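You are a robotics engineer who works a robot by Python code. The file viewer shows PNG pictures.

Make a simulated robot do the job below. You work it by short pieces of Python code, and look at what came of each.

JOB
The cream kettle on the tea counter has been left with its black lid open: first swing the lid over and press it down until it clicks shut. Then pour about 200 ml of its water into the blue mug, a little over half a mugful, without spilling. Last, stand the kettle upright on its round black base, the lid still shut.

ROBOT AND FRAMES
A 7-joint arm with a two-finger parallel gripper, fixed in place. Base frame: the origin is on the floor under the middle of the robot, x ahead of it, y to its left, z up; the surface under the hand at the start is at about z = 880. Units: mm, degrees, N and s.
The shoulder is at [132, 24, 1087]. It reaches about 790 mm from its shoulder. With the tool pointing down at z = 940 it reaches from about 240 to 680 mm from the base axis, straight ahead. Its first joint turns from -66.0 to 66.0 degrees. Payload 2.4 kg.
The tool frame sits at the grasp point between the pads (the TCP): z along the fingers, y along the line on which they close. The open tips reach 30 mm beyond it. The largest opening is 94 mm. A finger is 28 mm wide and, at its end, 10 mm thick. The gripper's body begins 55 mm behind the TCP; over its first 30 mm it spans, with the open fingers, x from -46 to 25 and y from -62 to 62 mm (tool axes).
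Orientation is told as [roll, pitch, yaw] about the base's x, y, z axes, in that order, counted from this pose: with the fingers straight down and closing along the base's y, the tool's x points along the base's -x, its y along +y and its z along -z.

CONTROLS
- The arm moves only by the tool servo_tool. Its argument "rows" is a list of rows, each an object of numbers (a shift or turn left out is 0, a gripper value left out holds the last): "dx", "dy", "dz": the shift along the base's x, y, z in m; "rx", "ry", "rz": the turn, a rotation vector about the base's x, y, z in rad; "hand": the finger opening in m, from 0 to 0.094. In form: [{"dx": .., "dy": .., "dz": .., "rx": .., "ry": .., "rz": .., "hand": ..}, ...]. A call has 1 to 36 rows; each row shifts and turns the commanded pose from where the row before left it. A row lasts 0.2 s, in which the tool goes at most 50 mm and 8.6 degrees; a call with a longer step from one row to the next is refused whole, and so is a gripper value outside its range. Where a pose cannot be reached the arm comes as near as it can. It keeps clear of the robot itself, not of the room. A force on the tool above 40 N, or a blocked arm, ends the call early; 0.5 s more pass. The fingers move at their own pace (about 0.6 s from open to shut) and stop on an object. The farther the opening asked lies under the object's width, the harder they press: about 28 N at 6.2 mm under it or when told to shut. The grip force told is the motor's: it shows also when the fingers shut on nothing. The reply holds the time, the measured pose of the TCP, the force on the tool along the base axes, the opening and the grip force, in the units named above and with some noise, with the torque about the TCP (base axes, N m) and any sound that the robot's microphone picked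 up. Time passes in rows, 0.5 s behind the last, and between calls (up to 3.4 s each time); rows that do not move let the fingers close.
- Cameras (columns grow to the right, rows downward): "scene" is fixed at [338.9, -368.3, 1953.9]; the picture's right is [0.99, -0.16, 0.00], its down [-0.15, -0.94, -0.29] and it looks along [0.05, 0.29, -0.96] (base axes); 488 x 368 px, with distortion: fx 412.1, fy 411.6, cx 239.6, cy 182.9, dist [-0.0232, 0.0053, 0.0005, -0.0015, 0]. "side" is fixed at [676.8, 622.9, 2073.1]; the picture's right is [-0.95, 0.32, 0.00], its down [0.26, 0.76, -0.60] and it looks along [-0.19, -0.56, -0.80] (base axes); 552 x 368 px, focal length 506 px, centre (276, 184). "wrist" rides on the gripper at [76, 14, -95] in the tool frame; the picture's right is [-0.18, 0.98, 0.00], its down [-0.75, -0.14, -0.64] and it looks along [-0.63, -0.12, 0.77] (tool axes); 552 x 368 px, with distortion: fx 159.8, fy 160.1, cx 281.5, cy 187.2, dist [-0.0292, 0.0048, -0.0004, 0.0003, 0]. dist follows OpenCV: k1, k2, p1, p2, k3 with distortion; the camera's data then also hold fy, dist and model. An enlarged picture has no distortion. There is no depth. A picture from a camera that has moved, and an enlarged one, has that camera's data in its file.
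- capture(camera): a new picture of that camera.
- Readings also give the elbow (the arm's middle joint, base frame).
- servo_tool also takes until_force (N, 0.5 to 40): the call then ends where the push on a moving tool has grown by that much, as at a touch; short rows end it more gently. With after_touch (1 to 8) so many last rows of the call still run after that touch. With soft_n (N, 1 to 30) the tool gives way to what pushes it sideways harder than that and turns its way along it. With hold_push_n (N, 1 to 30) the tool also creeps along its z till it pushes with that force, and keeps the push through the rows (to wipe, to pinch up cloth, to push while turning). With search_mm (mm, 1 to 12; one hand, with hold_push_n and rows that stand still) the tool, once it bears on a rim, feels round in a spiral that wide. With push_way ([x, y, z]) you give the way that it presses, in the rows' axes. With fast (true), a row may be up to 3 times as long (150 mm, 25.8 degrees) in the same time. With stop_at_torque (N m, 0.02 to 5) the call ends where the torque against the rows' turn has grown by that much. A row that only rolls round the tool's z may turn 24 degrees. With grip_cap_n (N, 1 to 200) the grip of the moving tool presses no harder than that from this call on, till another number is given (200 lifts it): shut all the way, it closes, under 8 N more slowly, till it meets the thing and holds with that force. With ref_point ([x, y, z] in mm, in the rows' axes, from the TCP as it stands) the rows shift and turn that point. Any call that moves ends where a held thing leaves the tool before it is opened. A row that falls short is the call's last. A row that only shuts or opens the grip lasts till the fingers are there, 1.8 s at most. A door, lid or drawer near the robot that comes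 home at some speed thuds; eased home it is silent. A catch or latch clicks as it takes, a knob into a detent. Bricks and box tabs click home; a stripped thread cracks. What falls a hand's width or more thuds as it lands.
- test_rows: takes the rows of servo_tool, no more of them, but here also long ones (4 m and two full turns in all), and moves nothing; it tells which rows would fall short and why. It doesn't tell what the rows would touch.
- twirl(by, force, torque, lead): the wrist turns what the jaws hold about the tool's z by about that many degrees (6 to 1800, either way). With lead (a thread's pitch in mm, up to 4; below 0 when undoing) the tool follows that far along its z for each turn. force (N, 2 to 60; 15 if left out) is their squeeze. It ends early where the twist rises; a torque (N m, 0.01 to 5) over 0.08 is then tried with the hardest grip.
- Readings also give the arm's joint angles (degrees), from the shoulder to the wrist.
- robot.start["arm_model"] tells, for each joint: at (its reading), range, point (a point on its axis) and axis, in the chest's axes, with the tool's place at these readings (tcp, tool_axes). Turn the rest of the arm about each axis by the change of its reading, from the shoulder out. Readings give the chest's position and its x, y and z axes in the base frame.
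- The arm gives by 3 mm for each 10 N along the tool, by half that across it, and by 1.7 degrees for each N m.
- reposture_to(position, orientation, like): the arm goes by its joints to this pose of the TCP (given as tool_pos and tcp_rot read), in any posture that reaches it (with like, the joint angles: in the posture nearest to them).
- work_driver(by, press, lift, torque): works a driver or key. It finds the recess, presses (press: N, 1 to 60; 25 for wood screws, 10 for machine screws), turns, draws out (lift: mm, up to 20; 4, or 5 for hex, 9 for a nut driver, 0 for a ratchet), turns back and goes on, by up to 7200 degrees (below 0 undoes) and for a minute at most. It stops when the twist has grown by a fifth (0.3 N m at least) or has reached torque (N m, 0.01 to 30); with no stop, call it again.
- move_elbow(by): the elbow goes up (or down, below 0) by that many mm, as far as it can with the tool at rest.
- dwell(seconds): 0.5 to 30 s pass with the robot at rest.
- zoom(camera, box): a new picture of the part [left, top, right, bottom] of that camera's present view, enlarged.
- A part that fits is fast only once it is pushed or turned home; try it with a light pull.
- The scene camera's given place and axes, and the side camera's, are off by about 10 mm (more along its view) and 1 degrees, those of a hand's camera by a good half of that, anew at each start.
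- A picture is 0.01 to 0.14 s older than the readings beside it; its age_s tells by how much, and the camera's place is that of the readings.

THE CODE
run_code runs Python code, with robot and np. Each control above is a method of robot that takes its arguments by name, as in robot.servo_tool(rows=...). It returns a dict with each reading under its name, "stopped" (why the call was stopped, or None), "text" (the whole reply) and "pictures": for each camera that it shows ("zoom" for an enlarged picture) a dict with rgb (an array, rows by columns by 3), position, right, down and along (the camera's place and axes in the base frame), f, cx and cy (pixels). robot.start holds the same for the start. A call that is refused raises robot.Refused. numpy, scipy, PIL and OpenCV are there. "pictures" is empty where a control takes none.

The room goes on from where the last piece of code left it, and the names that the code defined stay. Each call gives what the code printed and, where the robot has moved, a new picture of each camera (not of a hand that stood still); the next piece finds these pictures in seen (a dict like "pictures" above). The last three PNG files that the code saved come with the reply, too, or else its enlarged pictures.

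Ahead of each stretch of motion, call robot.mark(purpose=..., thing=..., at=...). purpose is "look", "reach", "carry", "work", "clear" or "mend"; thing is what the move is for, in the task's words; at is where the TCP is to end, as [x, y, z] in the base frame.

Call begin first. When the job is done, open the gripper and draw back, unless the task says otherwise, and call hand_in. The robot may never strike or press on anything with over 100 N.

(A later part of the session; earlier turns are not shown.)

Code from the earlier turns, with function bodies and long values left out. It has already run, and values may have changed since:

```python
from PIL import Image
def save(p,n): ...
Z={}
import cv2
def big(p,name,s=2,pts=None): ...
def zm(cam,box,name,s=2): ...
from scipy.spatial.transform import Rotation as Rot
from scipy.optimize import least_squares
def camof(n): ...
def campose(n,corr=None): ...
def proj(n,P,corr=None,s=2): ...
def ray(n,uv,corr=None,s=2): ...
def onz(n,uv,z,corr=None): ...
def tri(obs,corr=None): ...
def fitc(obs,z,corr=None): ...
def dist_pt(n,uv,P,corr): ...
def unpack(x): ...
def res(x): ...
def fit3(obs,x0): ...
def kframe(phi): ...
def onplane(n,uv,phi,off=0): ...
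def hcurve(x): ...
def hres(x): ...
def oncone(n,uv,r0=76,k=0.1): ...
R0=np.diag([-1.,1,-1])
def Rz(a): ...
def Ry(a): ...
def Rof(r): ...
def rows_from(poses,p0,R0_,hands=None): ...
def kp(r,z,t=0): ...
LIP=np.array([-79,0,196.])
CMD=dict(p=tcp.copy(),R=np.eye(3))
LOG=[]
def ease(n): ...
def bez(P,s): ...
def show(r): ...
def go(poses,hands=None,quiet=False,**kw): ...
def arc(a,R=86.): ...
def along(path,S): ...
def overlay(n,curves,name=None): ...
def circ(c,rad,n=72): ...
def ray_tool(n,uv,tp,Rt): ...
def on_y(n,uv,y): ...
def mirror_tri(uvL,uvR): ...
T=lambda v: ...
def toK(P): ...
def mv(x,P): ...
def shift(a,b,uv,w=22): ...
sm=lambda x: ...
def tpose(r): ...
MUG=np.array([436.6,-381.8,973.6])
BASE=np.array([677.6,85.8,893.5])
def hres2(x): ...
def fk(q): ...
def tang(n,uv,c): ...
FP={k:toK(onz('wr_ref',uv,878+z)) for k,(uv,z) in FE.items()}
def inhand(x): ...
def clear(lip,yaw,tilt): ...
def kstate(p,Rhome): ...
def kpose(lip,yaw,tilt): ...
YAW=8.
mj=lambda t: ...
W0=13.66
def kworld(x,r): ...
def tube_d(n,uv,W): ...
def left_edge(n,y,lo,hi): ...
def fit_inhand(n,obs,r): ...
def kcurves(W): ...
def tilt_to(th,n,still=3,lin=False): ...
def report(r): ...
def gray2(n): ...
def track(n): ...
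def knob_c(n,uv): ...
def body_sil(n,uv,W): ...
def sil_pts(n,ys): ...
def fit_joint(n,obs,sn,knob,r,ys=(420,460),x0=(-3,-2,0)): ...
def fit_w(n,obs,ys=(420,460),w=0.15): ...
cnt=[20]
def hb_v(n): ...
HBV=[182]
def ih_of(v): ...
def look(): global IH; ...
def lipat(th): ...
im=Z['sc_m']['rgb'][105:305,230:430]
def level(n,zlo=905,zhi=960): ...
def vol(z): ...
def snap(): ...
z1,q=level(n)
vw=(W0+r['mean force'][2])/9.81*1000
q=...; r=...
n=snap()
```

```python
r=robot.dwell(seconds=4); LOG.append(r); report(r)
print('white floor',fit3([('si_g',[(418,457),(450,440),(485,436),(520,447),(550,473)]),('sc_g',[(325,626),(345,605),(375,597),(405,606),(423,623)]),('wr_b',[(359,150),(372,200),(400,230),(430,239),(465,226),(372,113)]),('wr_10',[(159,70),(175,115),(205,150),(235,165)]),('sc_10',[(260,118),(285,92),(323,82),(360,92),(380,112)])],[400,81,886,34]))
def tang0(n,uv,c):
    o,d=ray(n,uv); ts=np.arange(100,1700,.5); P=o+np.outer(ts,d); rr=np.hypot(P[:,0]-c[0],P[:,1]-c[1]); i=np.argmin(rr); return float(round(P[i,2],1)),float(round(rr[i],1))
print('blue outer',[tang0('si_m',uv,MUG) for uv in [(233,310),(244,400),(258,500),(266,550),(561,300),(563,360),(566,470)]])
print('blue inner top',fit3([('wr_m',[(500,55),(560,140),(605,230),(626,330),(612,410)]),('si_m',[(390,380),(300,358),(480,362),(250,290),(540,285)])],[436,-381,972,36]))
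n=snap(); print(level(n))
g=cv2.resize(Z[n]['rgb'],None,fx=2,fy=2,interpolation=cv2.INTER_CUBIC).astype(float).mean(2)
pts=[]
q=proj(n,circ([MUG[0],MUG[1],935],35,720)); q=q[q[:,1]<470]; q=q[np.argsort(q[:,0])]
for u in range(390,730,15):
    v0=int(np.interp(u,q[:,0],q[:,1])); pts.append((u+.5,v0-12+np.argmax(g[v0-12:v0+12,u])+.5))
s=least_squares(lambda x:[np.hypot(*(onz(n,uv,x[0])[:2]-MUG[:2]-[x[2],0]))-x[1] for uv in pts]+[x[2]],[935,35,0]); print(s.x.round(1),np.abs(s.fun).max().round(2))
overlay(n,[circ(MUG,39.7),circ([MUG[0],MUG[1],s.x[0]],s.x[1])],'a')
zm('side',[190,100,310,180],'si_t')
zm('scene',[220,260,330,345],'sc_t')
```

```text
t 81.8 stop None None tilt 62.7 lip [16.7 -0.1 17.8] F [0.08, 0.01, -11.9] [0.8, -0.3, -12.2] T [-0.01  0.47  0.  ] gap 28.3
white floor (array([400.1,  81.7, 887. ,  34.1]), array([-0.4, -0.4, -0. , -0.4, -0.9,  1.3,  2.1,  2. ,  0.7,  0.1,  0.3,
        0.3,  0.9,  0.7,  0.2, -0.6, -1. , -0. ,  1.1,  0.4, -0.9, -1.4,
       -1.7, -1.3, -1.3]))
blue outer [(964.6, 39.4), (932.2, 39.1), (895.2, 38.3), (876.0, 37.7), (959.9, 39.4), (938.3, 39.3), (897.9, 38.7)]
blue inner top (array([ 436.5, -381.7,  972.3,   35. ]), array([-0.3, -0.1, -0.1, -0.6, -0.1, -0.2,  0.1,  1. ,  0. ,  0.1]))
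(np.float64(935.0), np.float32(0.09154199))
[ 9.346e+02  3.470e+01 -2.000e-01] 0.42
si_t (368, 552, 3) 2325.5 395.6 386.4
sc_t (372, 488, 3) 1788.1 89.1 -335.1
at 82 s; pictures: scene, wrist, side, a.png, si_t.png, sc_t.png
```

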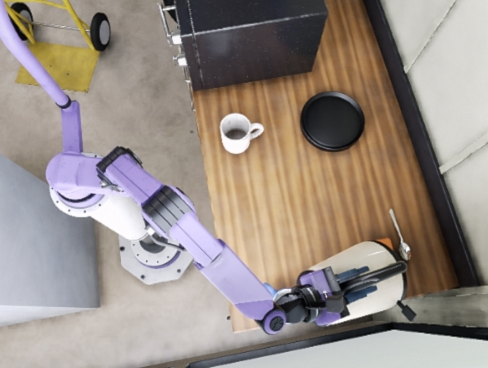

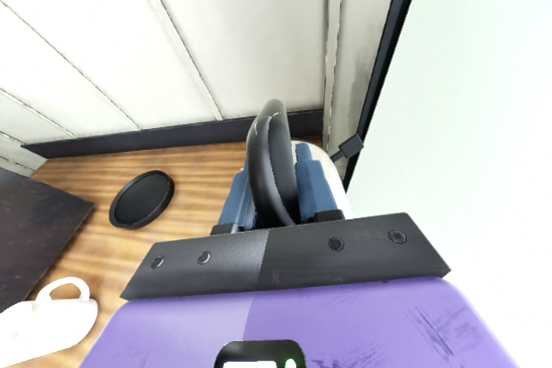

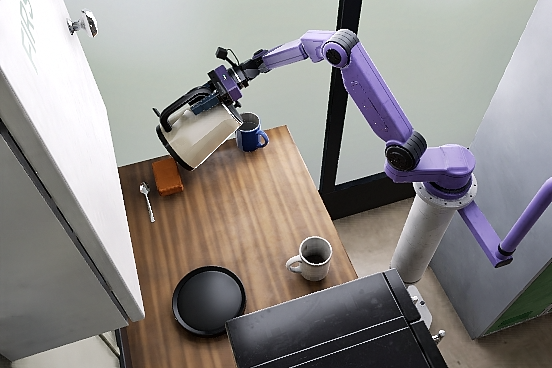

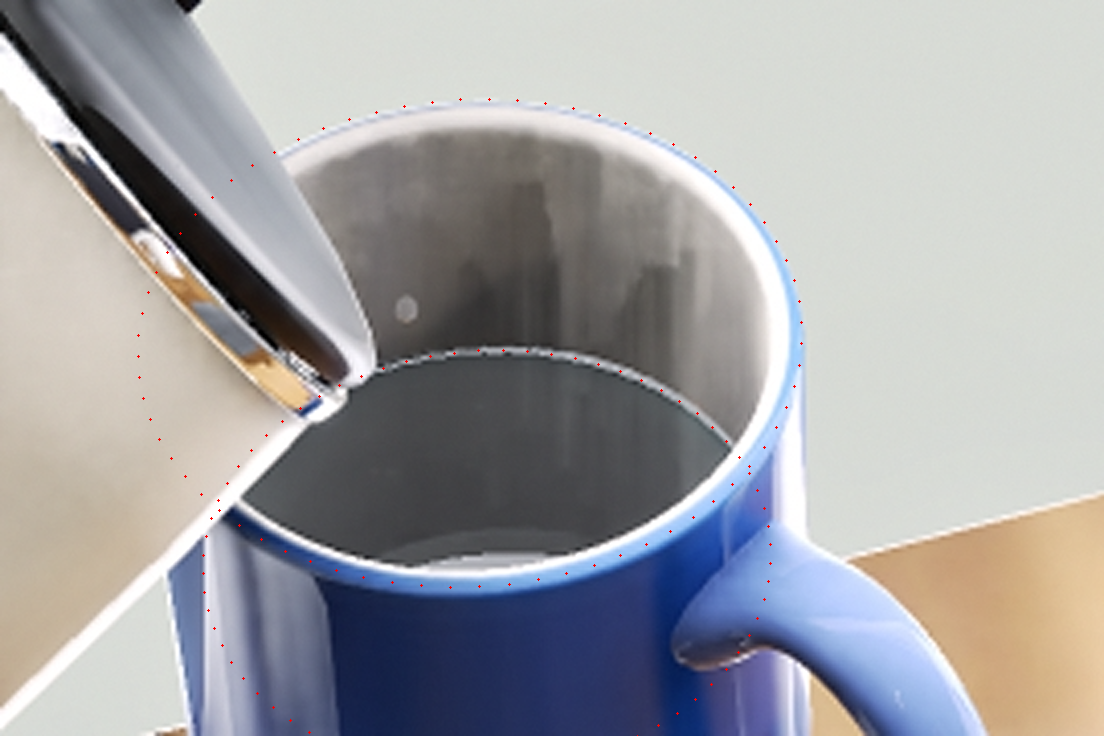

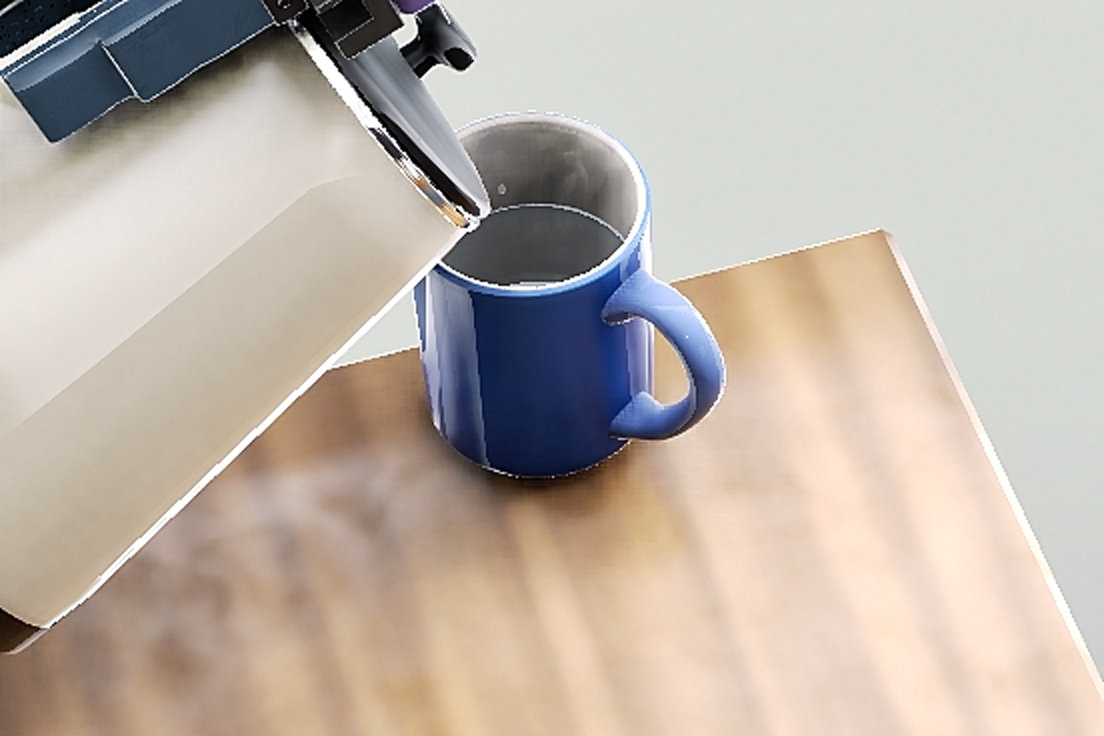

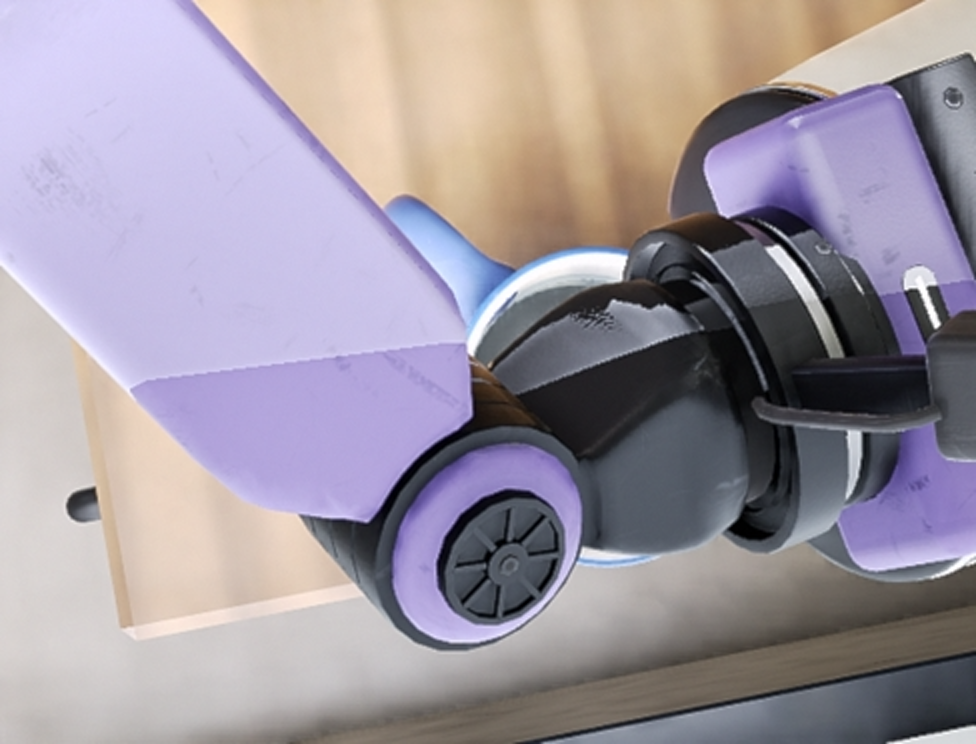

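```python
IH=ih_of(213); HBV[0]=213
robot.mark(purpose='work',thing='pour water into the blue mug',at=kpose(lipat(77.8),YAW,77.8)[0].round(1).tolist())
r=tilt_to(77.8,9,still=0)
zp=934.5
for i in range(6):
    n=snap(); z,q=level(n,zp-1,zp+15); print(i,z,round(float(q),3)); zp=max(zp,z)
    if z>=940 or i==5: break
    r=robot.dwell(seconds=0.5); LOG.append(r); print('   ',r['t'],r['mean force'])
r=tilt_to(62,6,still=0)
big(Z[n],'a')
n=snap(); big(Z[n],'b'); print(level(n))
zm('wrist',[200,55,400,215],'wr_p'); print(hb_v('wr_p'))
```

```text
t 84.1 stop None None tilt 77.5 lip [12.9  0.6 15.8] F None [0.4, 0.1, -11.8] T [ 0.01  0.73 -0.01] gap 28.3
0 938.5 0.098
    85.1 [-0.22, -0.03, -11.54]
1 941.0 0.1
t 87.5 stop None None tilt 62.4 lip [15.6  0.6 20.1] F None [0.2, -0.5, -12.1] T [0.04 0.53 0.  ] gap 28.3
(np.float64(943.0), np.float32(0.08877231))
wr_p (372, 552, 3) 362.7 232.3 308.1
216
at 88 s; pictures: scene, wrist, side, a.png, b.png, wr_p.png
```

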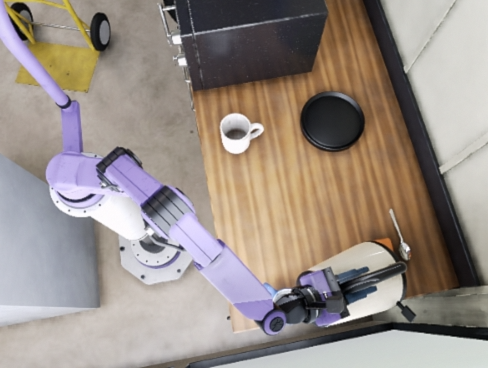

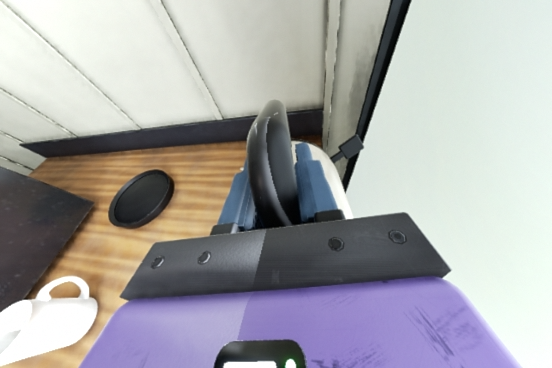

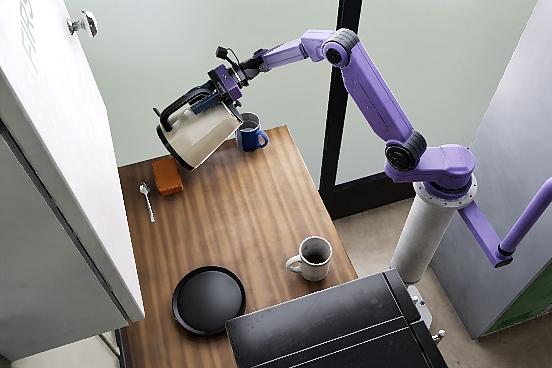

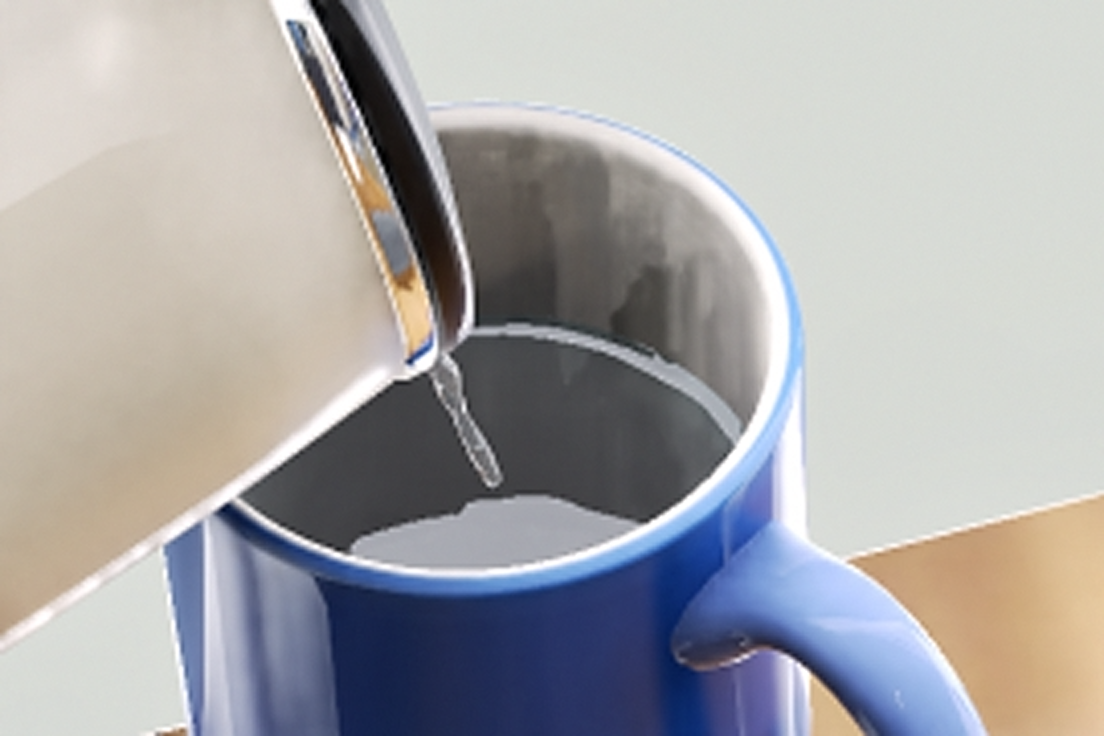

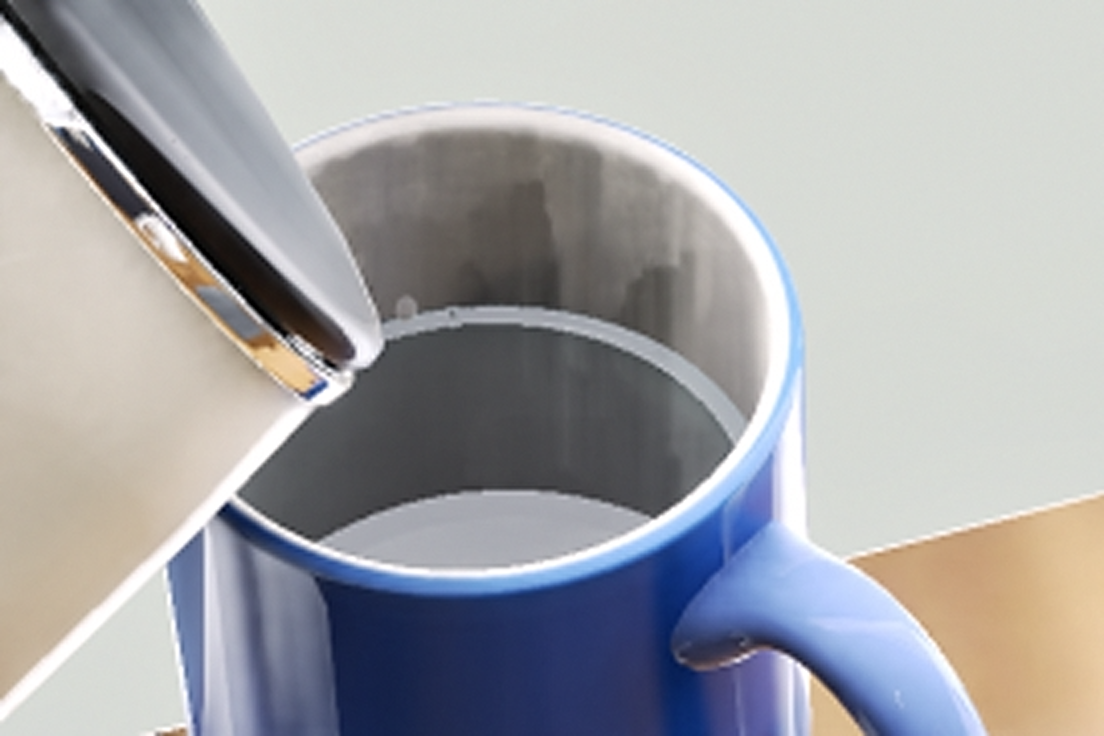

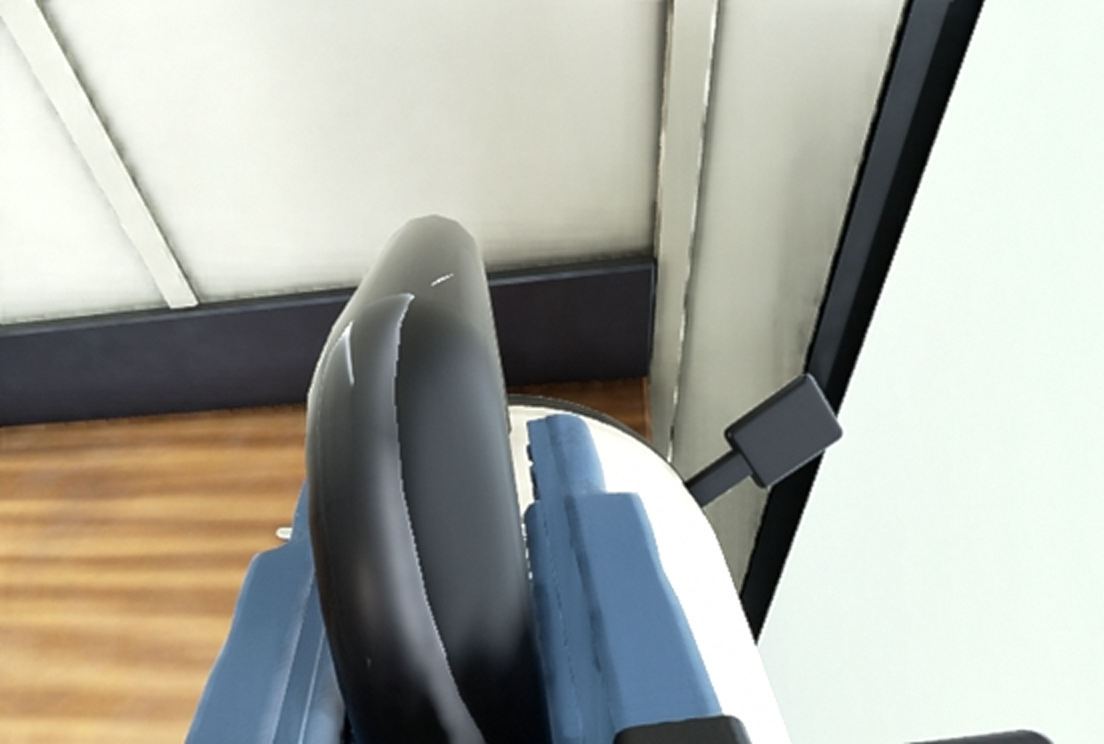

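```python
IHa=ih_of(216); IHb=np.array([0.7,-1,-6.5])
IH=IHb; l0,y0,th0,_=kstate(CMD['p'],CMD['R']); print(l0,y0,th0)
YB=155.
pB,RB=kpose(BASE+Rz(YB)@LIP+[0,0,38],YB,0); pA=CMD['p'].copy(); print(pA,pB)
N=34; poses=[]
for i,t in enumerate(np.arange(1,N+1)/N):
    s=sm(t); yaw=y0+(YB-y0)*sm((t-0.12)/0.88); th=th0*(1-sm(t/0.75))
    IH=IHb; p=bez([pA,[575,-300,1165],[555,-40,1130],pB],s); R=kpose(l0,yaw,th)[1]; poses.append((p,R))
    w=p-(R@R0)[:,2]*198; d=np.hypot(np.hypot(w[0],w[1])-134,w[2]-1086)
    if i%2==1:
        cb=clear(*kstate(p,R)[:3]); IH=IHa; ca=clear(*kstate(p,R)[:3])
        print(i,p.round(),round(yaw),round(th),round(d),{k:min(ca[k],cb[k]) for k in ca})
IH=IHb
print(robot.test_rows(rows=rows_from(poses+[(pB-[0,0,40],RB),(pB+[-35,10,70],RB)],CMD['p'],CMD['R']))['text'])
print(max(np.degrees(np.linalg.norm([r_['rx'],r_['ry'],r_['rz']])) for r_ in rows_from(poses,CMD['p'],CMD['R'])))
```

```text
[ 480.60698859 -374.11522109  979.99092873] 8.0 73.8752
[ 564.67561779 -362.597842   1120.09501136] [ 605.98250868  119.52105944 1084.89600198]
1 [ 565. -361. 1121.] 8 73 421 {'table': 24, 'mug': 10, 'mh': 48, 'white': 337, 'box': 0, 'wall': 61, 'mw': 516}
3 [ 566. -355. 1125.] 8 69 424 {'table': 25, 'mug': 19, 'mh': 51, 'white': 331, 'box': 3, 'wall': 66, 'mw': 511}
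5 [ 567. -343. 1130.] 10 64 432 {'table': 27, 'mug': 30, 'mh': 54, 'white': 319, 'box': 14, 'wall': 79, 'mw': 499}
7 [ 568. -326. 1134.] 15 57 449 {'table': 31, 'mug': 32, 'mh': 63, 'white': 297, 'box': 26, 'wall': 103, 'mw': 477}
9 [ 568. -300. 1138.] 23 49 469 {'table': 39, 'mug': 34, 'mh': 66, 'white': 269, 'box': 37, 'wall': 126, 'mw': 451}
11 [ 568. -268. 1141.] 33 40 488 {'table': 43, 'mug': 39, 'mh': 63, 'white': 234, 'box': 44, 'wall': 143, 'mw': 423}
13 [ 569. -228. 1141.] 46 32 503 {'table': 49, 'mug': 49, 'mh': 64, 'white': 200, 'box': 49, 'wall': 168, 'mw': 396}
15 [ 569. -182. 1138.] 59 23 511 {'table': 57, 'mug': 65, 'mh': 73, 'white': 171, 'box': 52, 'wall': 190, 'mw': 367}
17 [ 571. -133. 1134.] 74 15 512 {'table': 66, 'mug': 89, 'mh': 95, 'white': 147, 'box': 63, 'wall': 227, 'mw': 319}
19 [ 573.  -83. 1127.] 89 9 508 {'table': 73, 'mug': 126, 'mh': 131, 'white': 128, 'box': 70, 'wall': 266, 'mw': 275}
21 [ 577.  -35. 1119.] 103 4 502 {'table': 78, 'mug': 175, 'mh': 179, 'white': 113, 'box': 86, 'wall': 305, 'mw': 236}
23 [ 582.    9. 1111.] 117 1 499 {'table': 78, 'mug': 231, 'mh': 235, 'white': 98, 'box': 113, 'wall': 351, 'mw': 200}
25 [ 588.   47. 1103.] 129 0 500 {'table': 72, 'mug': 288, 'mh': 290, 'white': 91, 'box': 151, 'wall': 401, 'mw': 144}
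27 [ 595.   78. 1096.] 140 0 505 {'table': 64, 'mug': 338, 'mh': 338, 'white': 91, 'box': 191, 'wall': 447, 'mw': 99}
29 [ 600.  101. 1090.] 148 0 511 {'table': 59, 'mug': 376, 'mh': 373, 'white': 95, 'box': 224, 'wall': 482, 'mw': 67}
31 [ 604.  115. 1086.] 153 0 515 {'table': 55, 'mug': 399, 'mh': 395, 'white': 99, 'box': 246, 'wall': 505, 'mw': 46}
33 [ 606.  120. 1085.] 155 0 516 {'table': 54, 'mug': 407, 'mh': 402, 'white': 101, 'box': 254, 'wall': 514, 'mw': 39}
every row is in reach
8.191292640839606
at 88 s; pictures: scene, wrist, side
```

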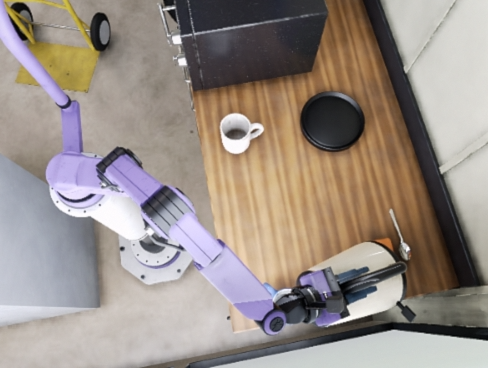

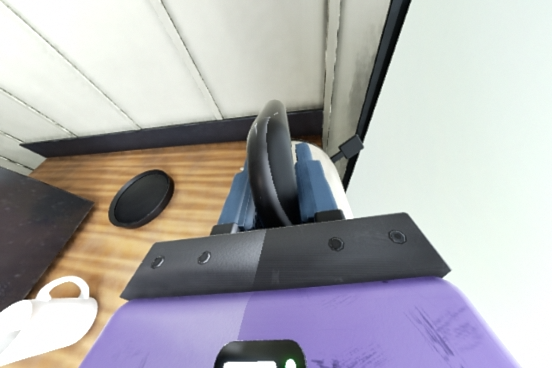

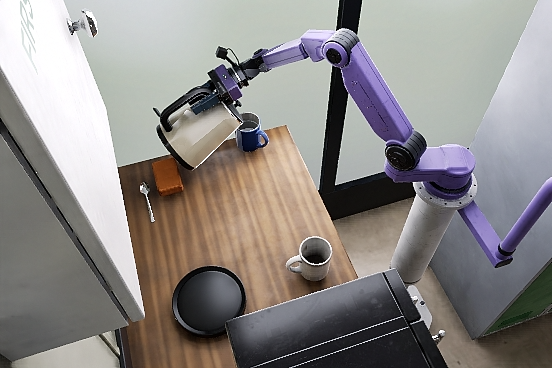

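```python
robot.mark(purpose='carry',thing='kettle to its round black base',at=(pB-[0,0,38]).round(1).tolist())
r=go(poses+[poses[-1]]*2)
print('T',np.array(r['ft_torque'])@Rz(YB))
zm('wrist',[200,55,400,215],'wr_30')
zm('side',[150,200,290,350],'si_30')
zm('scene',[270,30,400,160],'sc_30')
```

```text
t: 96.4
tool_pos: [606.9, 119.6, 1084.4]
tcp_rot: [-0.4, -2.1, -24.5]
wrist_force: [0.0, 0.6, -10.8]
mean force: [0.1, 0.07, -11.99]
ft_torque: [0.25, 0.61, 0.02]
finger_gap: 28.3
finger_force: 28.2
joint angles: [-4.9, -8.6, 41.7, 62.1, -1.8, 74.7, 38.6]
elbow: [341.7, 59.4, 1320.0]
joints allow a turn about the tool's z of: [140.0, -210.0]
chest position: [-0.4, -0.8, 1118.9]
chest axes: [[1.0, 0.0, -0.0002], [0.0, 1.0, 0.0], [0.0002, 0.0, 1.0]]
cmd [ 606.   119.5 1084.9] [ -0.   -2.3 -24.7]
T [ 0.03122019 -0.65850232  0.02      ]
wr_30 (372, 552, 3) 362.7 232.3 308.1
si_30 (368, 552, 3) 1240.2 413.4 -39.3
sc_30 (372, 488, 3) 1167.7 -28.6 437.3
at 96 s; pictures: scene, wrist, side, wr_30.png, si_30.png, sc_30.png
```

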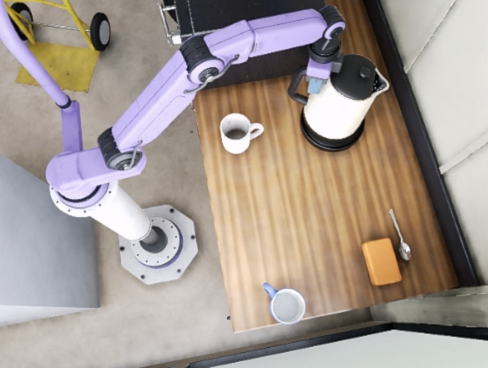

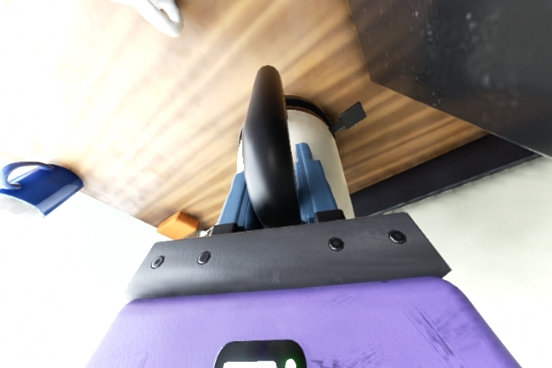

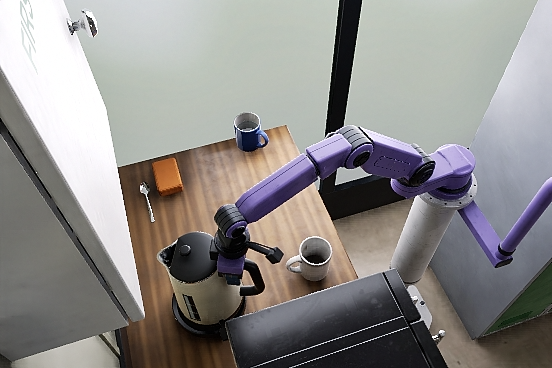

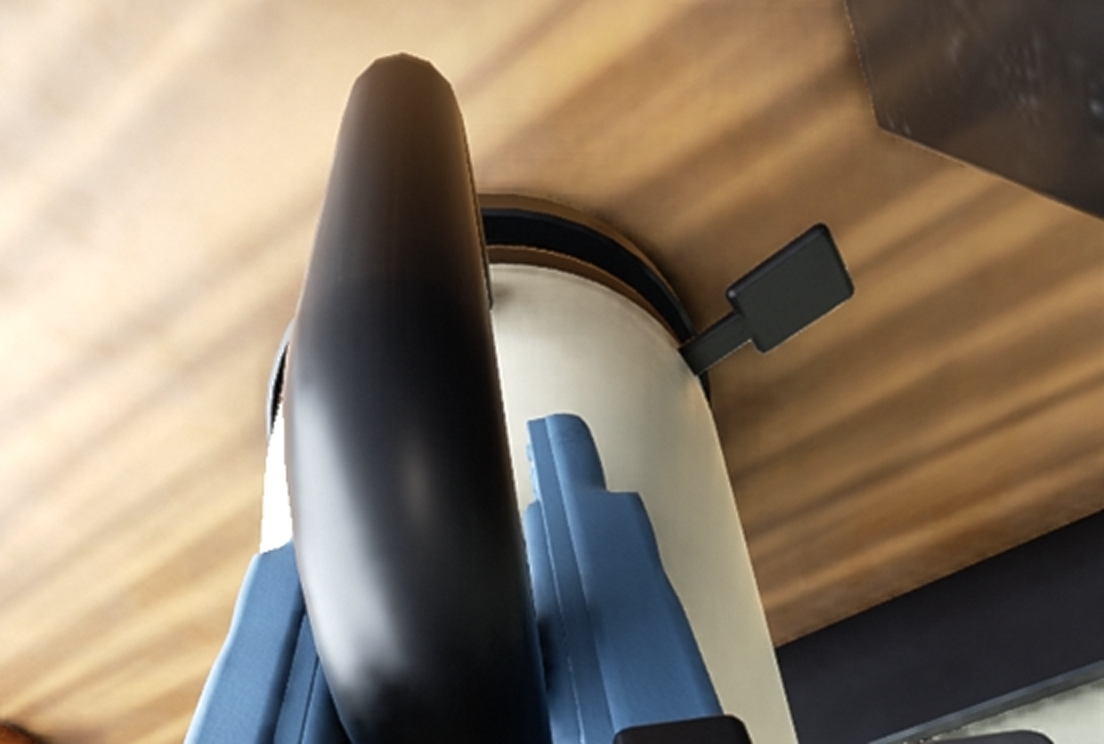

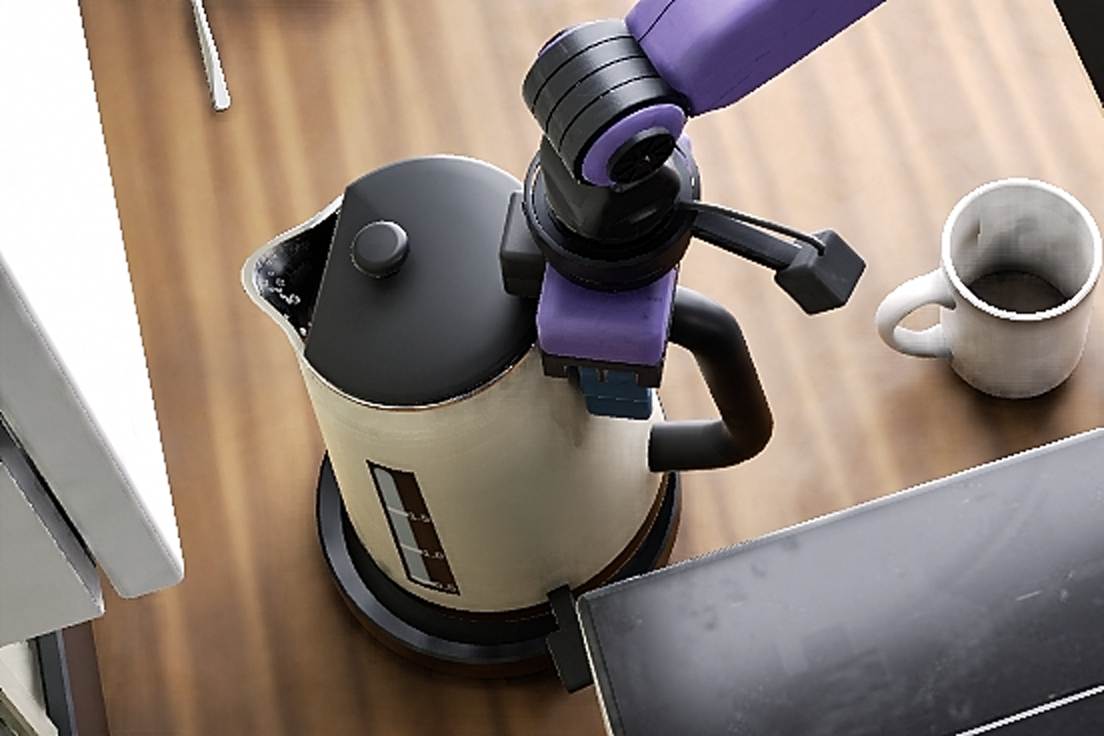

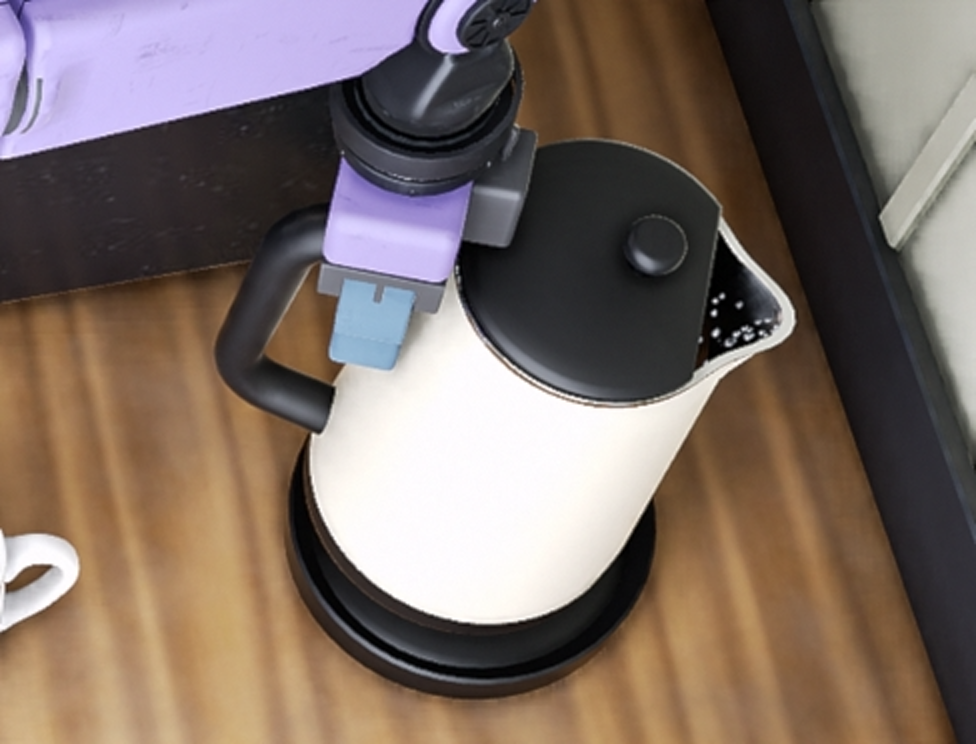

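```python
x30=fit_w('wr_30',{'l1':(823,223),'l2':(855,293),'l3':(726,293),'hb':(403,53)},ys=(460,)); print(x30)
W=kworld(x30[0],LOG[-1]); print('foot by hand camera',W([0,0,0]).round(1))
def ringd(n,uv,c,Rk,z,rad):
    o,d=ray(n,uv); o=(o-c)@Rk; d=d@Rk; p=o+d*(z-o[2])/d[2]; return np.hypot(p[0],p[1])-rad
def f(x):
    c=x[:3]; Rk=Rz(x[3])@Ry(-x[4])@Rot.from_euler('x',x[5],degrees=True).as_matrix(); P=lambda v:c+Rk@np.array(v,float); r=[]
    for n,uv,v in (('sc_30',(795,322),[-80,0,196]),('si_30',(241,272),[-80,0,196]),('sc_30',(657,243),[-13,0,222]),('si_30',(379,246),[-13,0,222]),('wr_30',(823,223),FP['l1']),('wr_30',(855,293),FP['l2']),('wr_30',(403,53),FP['hb'])):
        r+=list(dist_pt(n,uv,P(v),None)/1.5)
    for n,uvs in (('sc_30',[(490,635),(400,612),(340,560),(308,490),(560,617)]),('si_30',[(490,621),(420,605),(640,556),(668,495)]),('wr_30',[(500,245),(560,253),(620,282),(670,325)])):
        r+=[ringd(n,uv,c,Rk,4.2,79.2) for uv in uvs]
    for n,uvs in (('sc_30',[(630,406),(550,387),(490,340),(460,285)]),('si_30',[(400,410),(340,393),(480,392),(525,358)])):
        r+=[ringd(n,uv,c,Rk,194.8,59.5) for uv in uvs]
    return np.array(r)
s=least_squares(f,[670,90,930,155,4,0],loss='soft_l1'); XK=s.x; print(s.x.round(1),s.fun.round(1))
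print('base floor',fit3([('sc_b',[(450,149),(722,385),(204,350),(480,620),(270,215),(640,213),(660,548),(275,535)]),('si_b',[(520,130),(243,400),(771,350),(490,625),(320,212),(700,195),(310,560)])],[676,86,895,80])[0])
Rk=Rz(XK[3])@Ry(-XK[4])@Rot.from_euler('x',XK[5],degrees=True).as_matrix(); W=lambda P:XK[:3]+np.atleast_2d(P)@Rk.T
for n in ('wr_30','si_30','sc_30'): overlay(n,kcurves(W)+[circ([677.5,85.8,900.3],89.8)],n+'o')
```

```text
(array([ 5.94, -4.68, -4.85]), array([ 1. ,  1.6,  0.6,  0. ,  0.6,  2.8,  0.9, -4. ,  4. , -0.7, -0.7]))
foot by hand camera [[665.7  90.9 926. ]]
[6.684e+02 9.110e+01 9.251e+02 1.556e+02 5.100e+00 5.000e-01] [-0.3  0.7  0.2 -0.6  0.1 -0.1  0.1 -0.1 -0.   0.3  0.8 -0.5  0.2  0.4
  0.2 -0.1  0.6  0.1  0.1  0.1 -0.   1.1 -1.  -2.3 -1.8  2.1 -1.   0.1
  2.5  0.8  1.1  1.  -0.   0.3  0.9 -0.7 -0.9  0.2 -0.2 -0.7  0.5  0.7]
base floor [678.   85.7 893.9  79.2]
at 96 s; pictures: wr_30o.png, si_30o.png, sc_30o.png
```

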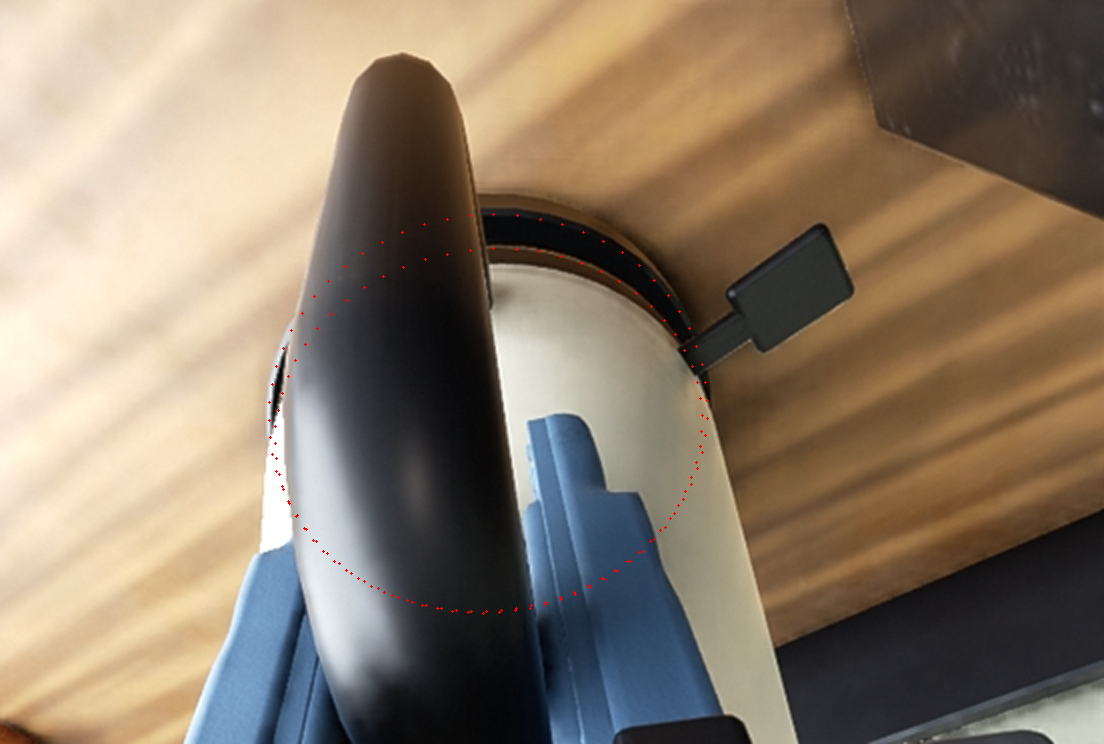

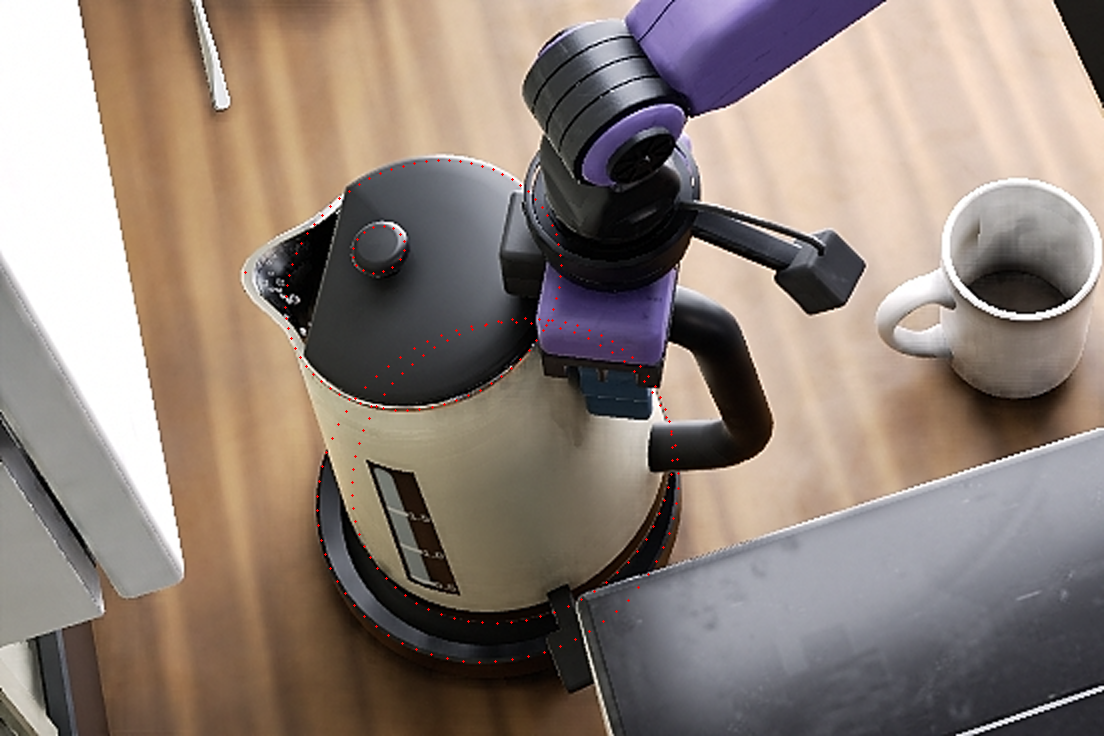

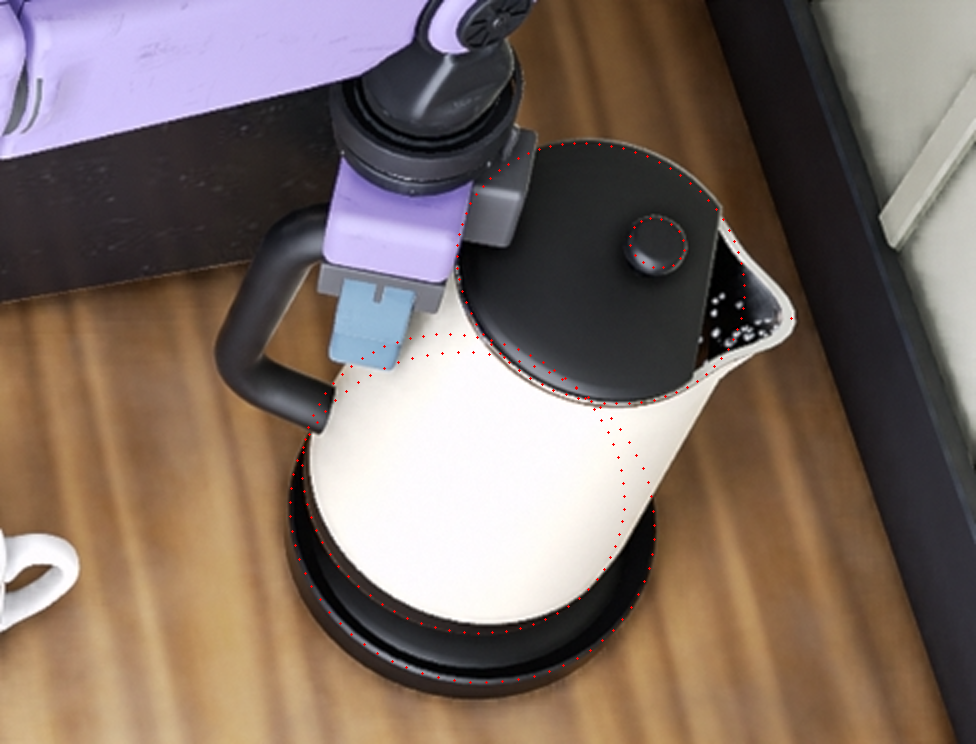

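```python
BASE=np.array([677.8,85.8,893.9])
dR=Rot.from_matrix(Rz(XK[3])@Rk.T).as_rotvec(); c0=XK[:3].copy(); c1=BASE+[0,0,11]
p0=CMD['p'].copy(); Rc=CMD['R'].copy(); poses=[]
for s_ in ease(8):
    Q=Rot.from_rotvec(dR*s_).as_matrix(); poses.append((c0+(c1-c0)*s_+Q@(p0-c0),Q@Rc))
robot.mark(purpose='carry',thing='kettle onto its round black base',at=(poses[-1][0]-[0,0,11]).round(1).tolist())
r=go(poses+[poses[-1]])
zm('wrist',[200,55,400,215],'wr_31')
zm('side',[155,255,275,345],'si_31')
zm('scene',[285,80,385,160],'sc_31')
for n in ('wr_31','si_31','sc_31'):
    overlay(n,[circ(c1+[0,0,4.2],79.2),circ(c1+[0,0,195],59.5),circ([677.5,85.8,900.3],89.8)])
```

```text
t: 98.6
tool_pos: [603.0, 117.2, 1056.5]
tcp_rot: [0.2, -7.1, -24.6]
wrist_force: [0.7, -1.3, -11.5]
ft_torque: [0.19, 0.67, -0.03]
finger_gap: 28.3
finger_force: 28.1
joint angles: [-4.6, -10.1, 38.7, 73.6, -4.9, 62.2, 41.3]
elbow: [330.4, 62.2, 1328.1]
joints allow a turn about the tool's z of: [130.0, -220.0]
chest position: [-0.4, -0.8, 1118.9]
chest axes: [[1.0, 0.0, -0.0002], [0.0, 1.0, 0.0], [0.0002, 0.0, 1.0]]
cmd [ 602.2  118.7 1058. ] [  0.5  -7.4 -24.8]
wr_31 (372, 552, 3) 362.7 232.3 308.1
si_31 (368, 552, 3) 2067.1 525.4 -290.3
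sc_31 (372, 488, 3) 1901.1 -198.3 478.0
at 99 s; pictures: scene, wrist, side, wr_31.png, si_31.png, sc_31.png
```

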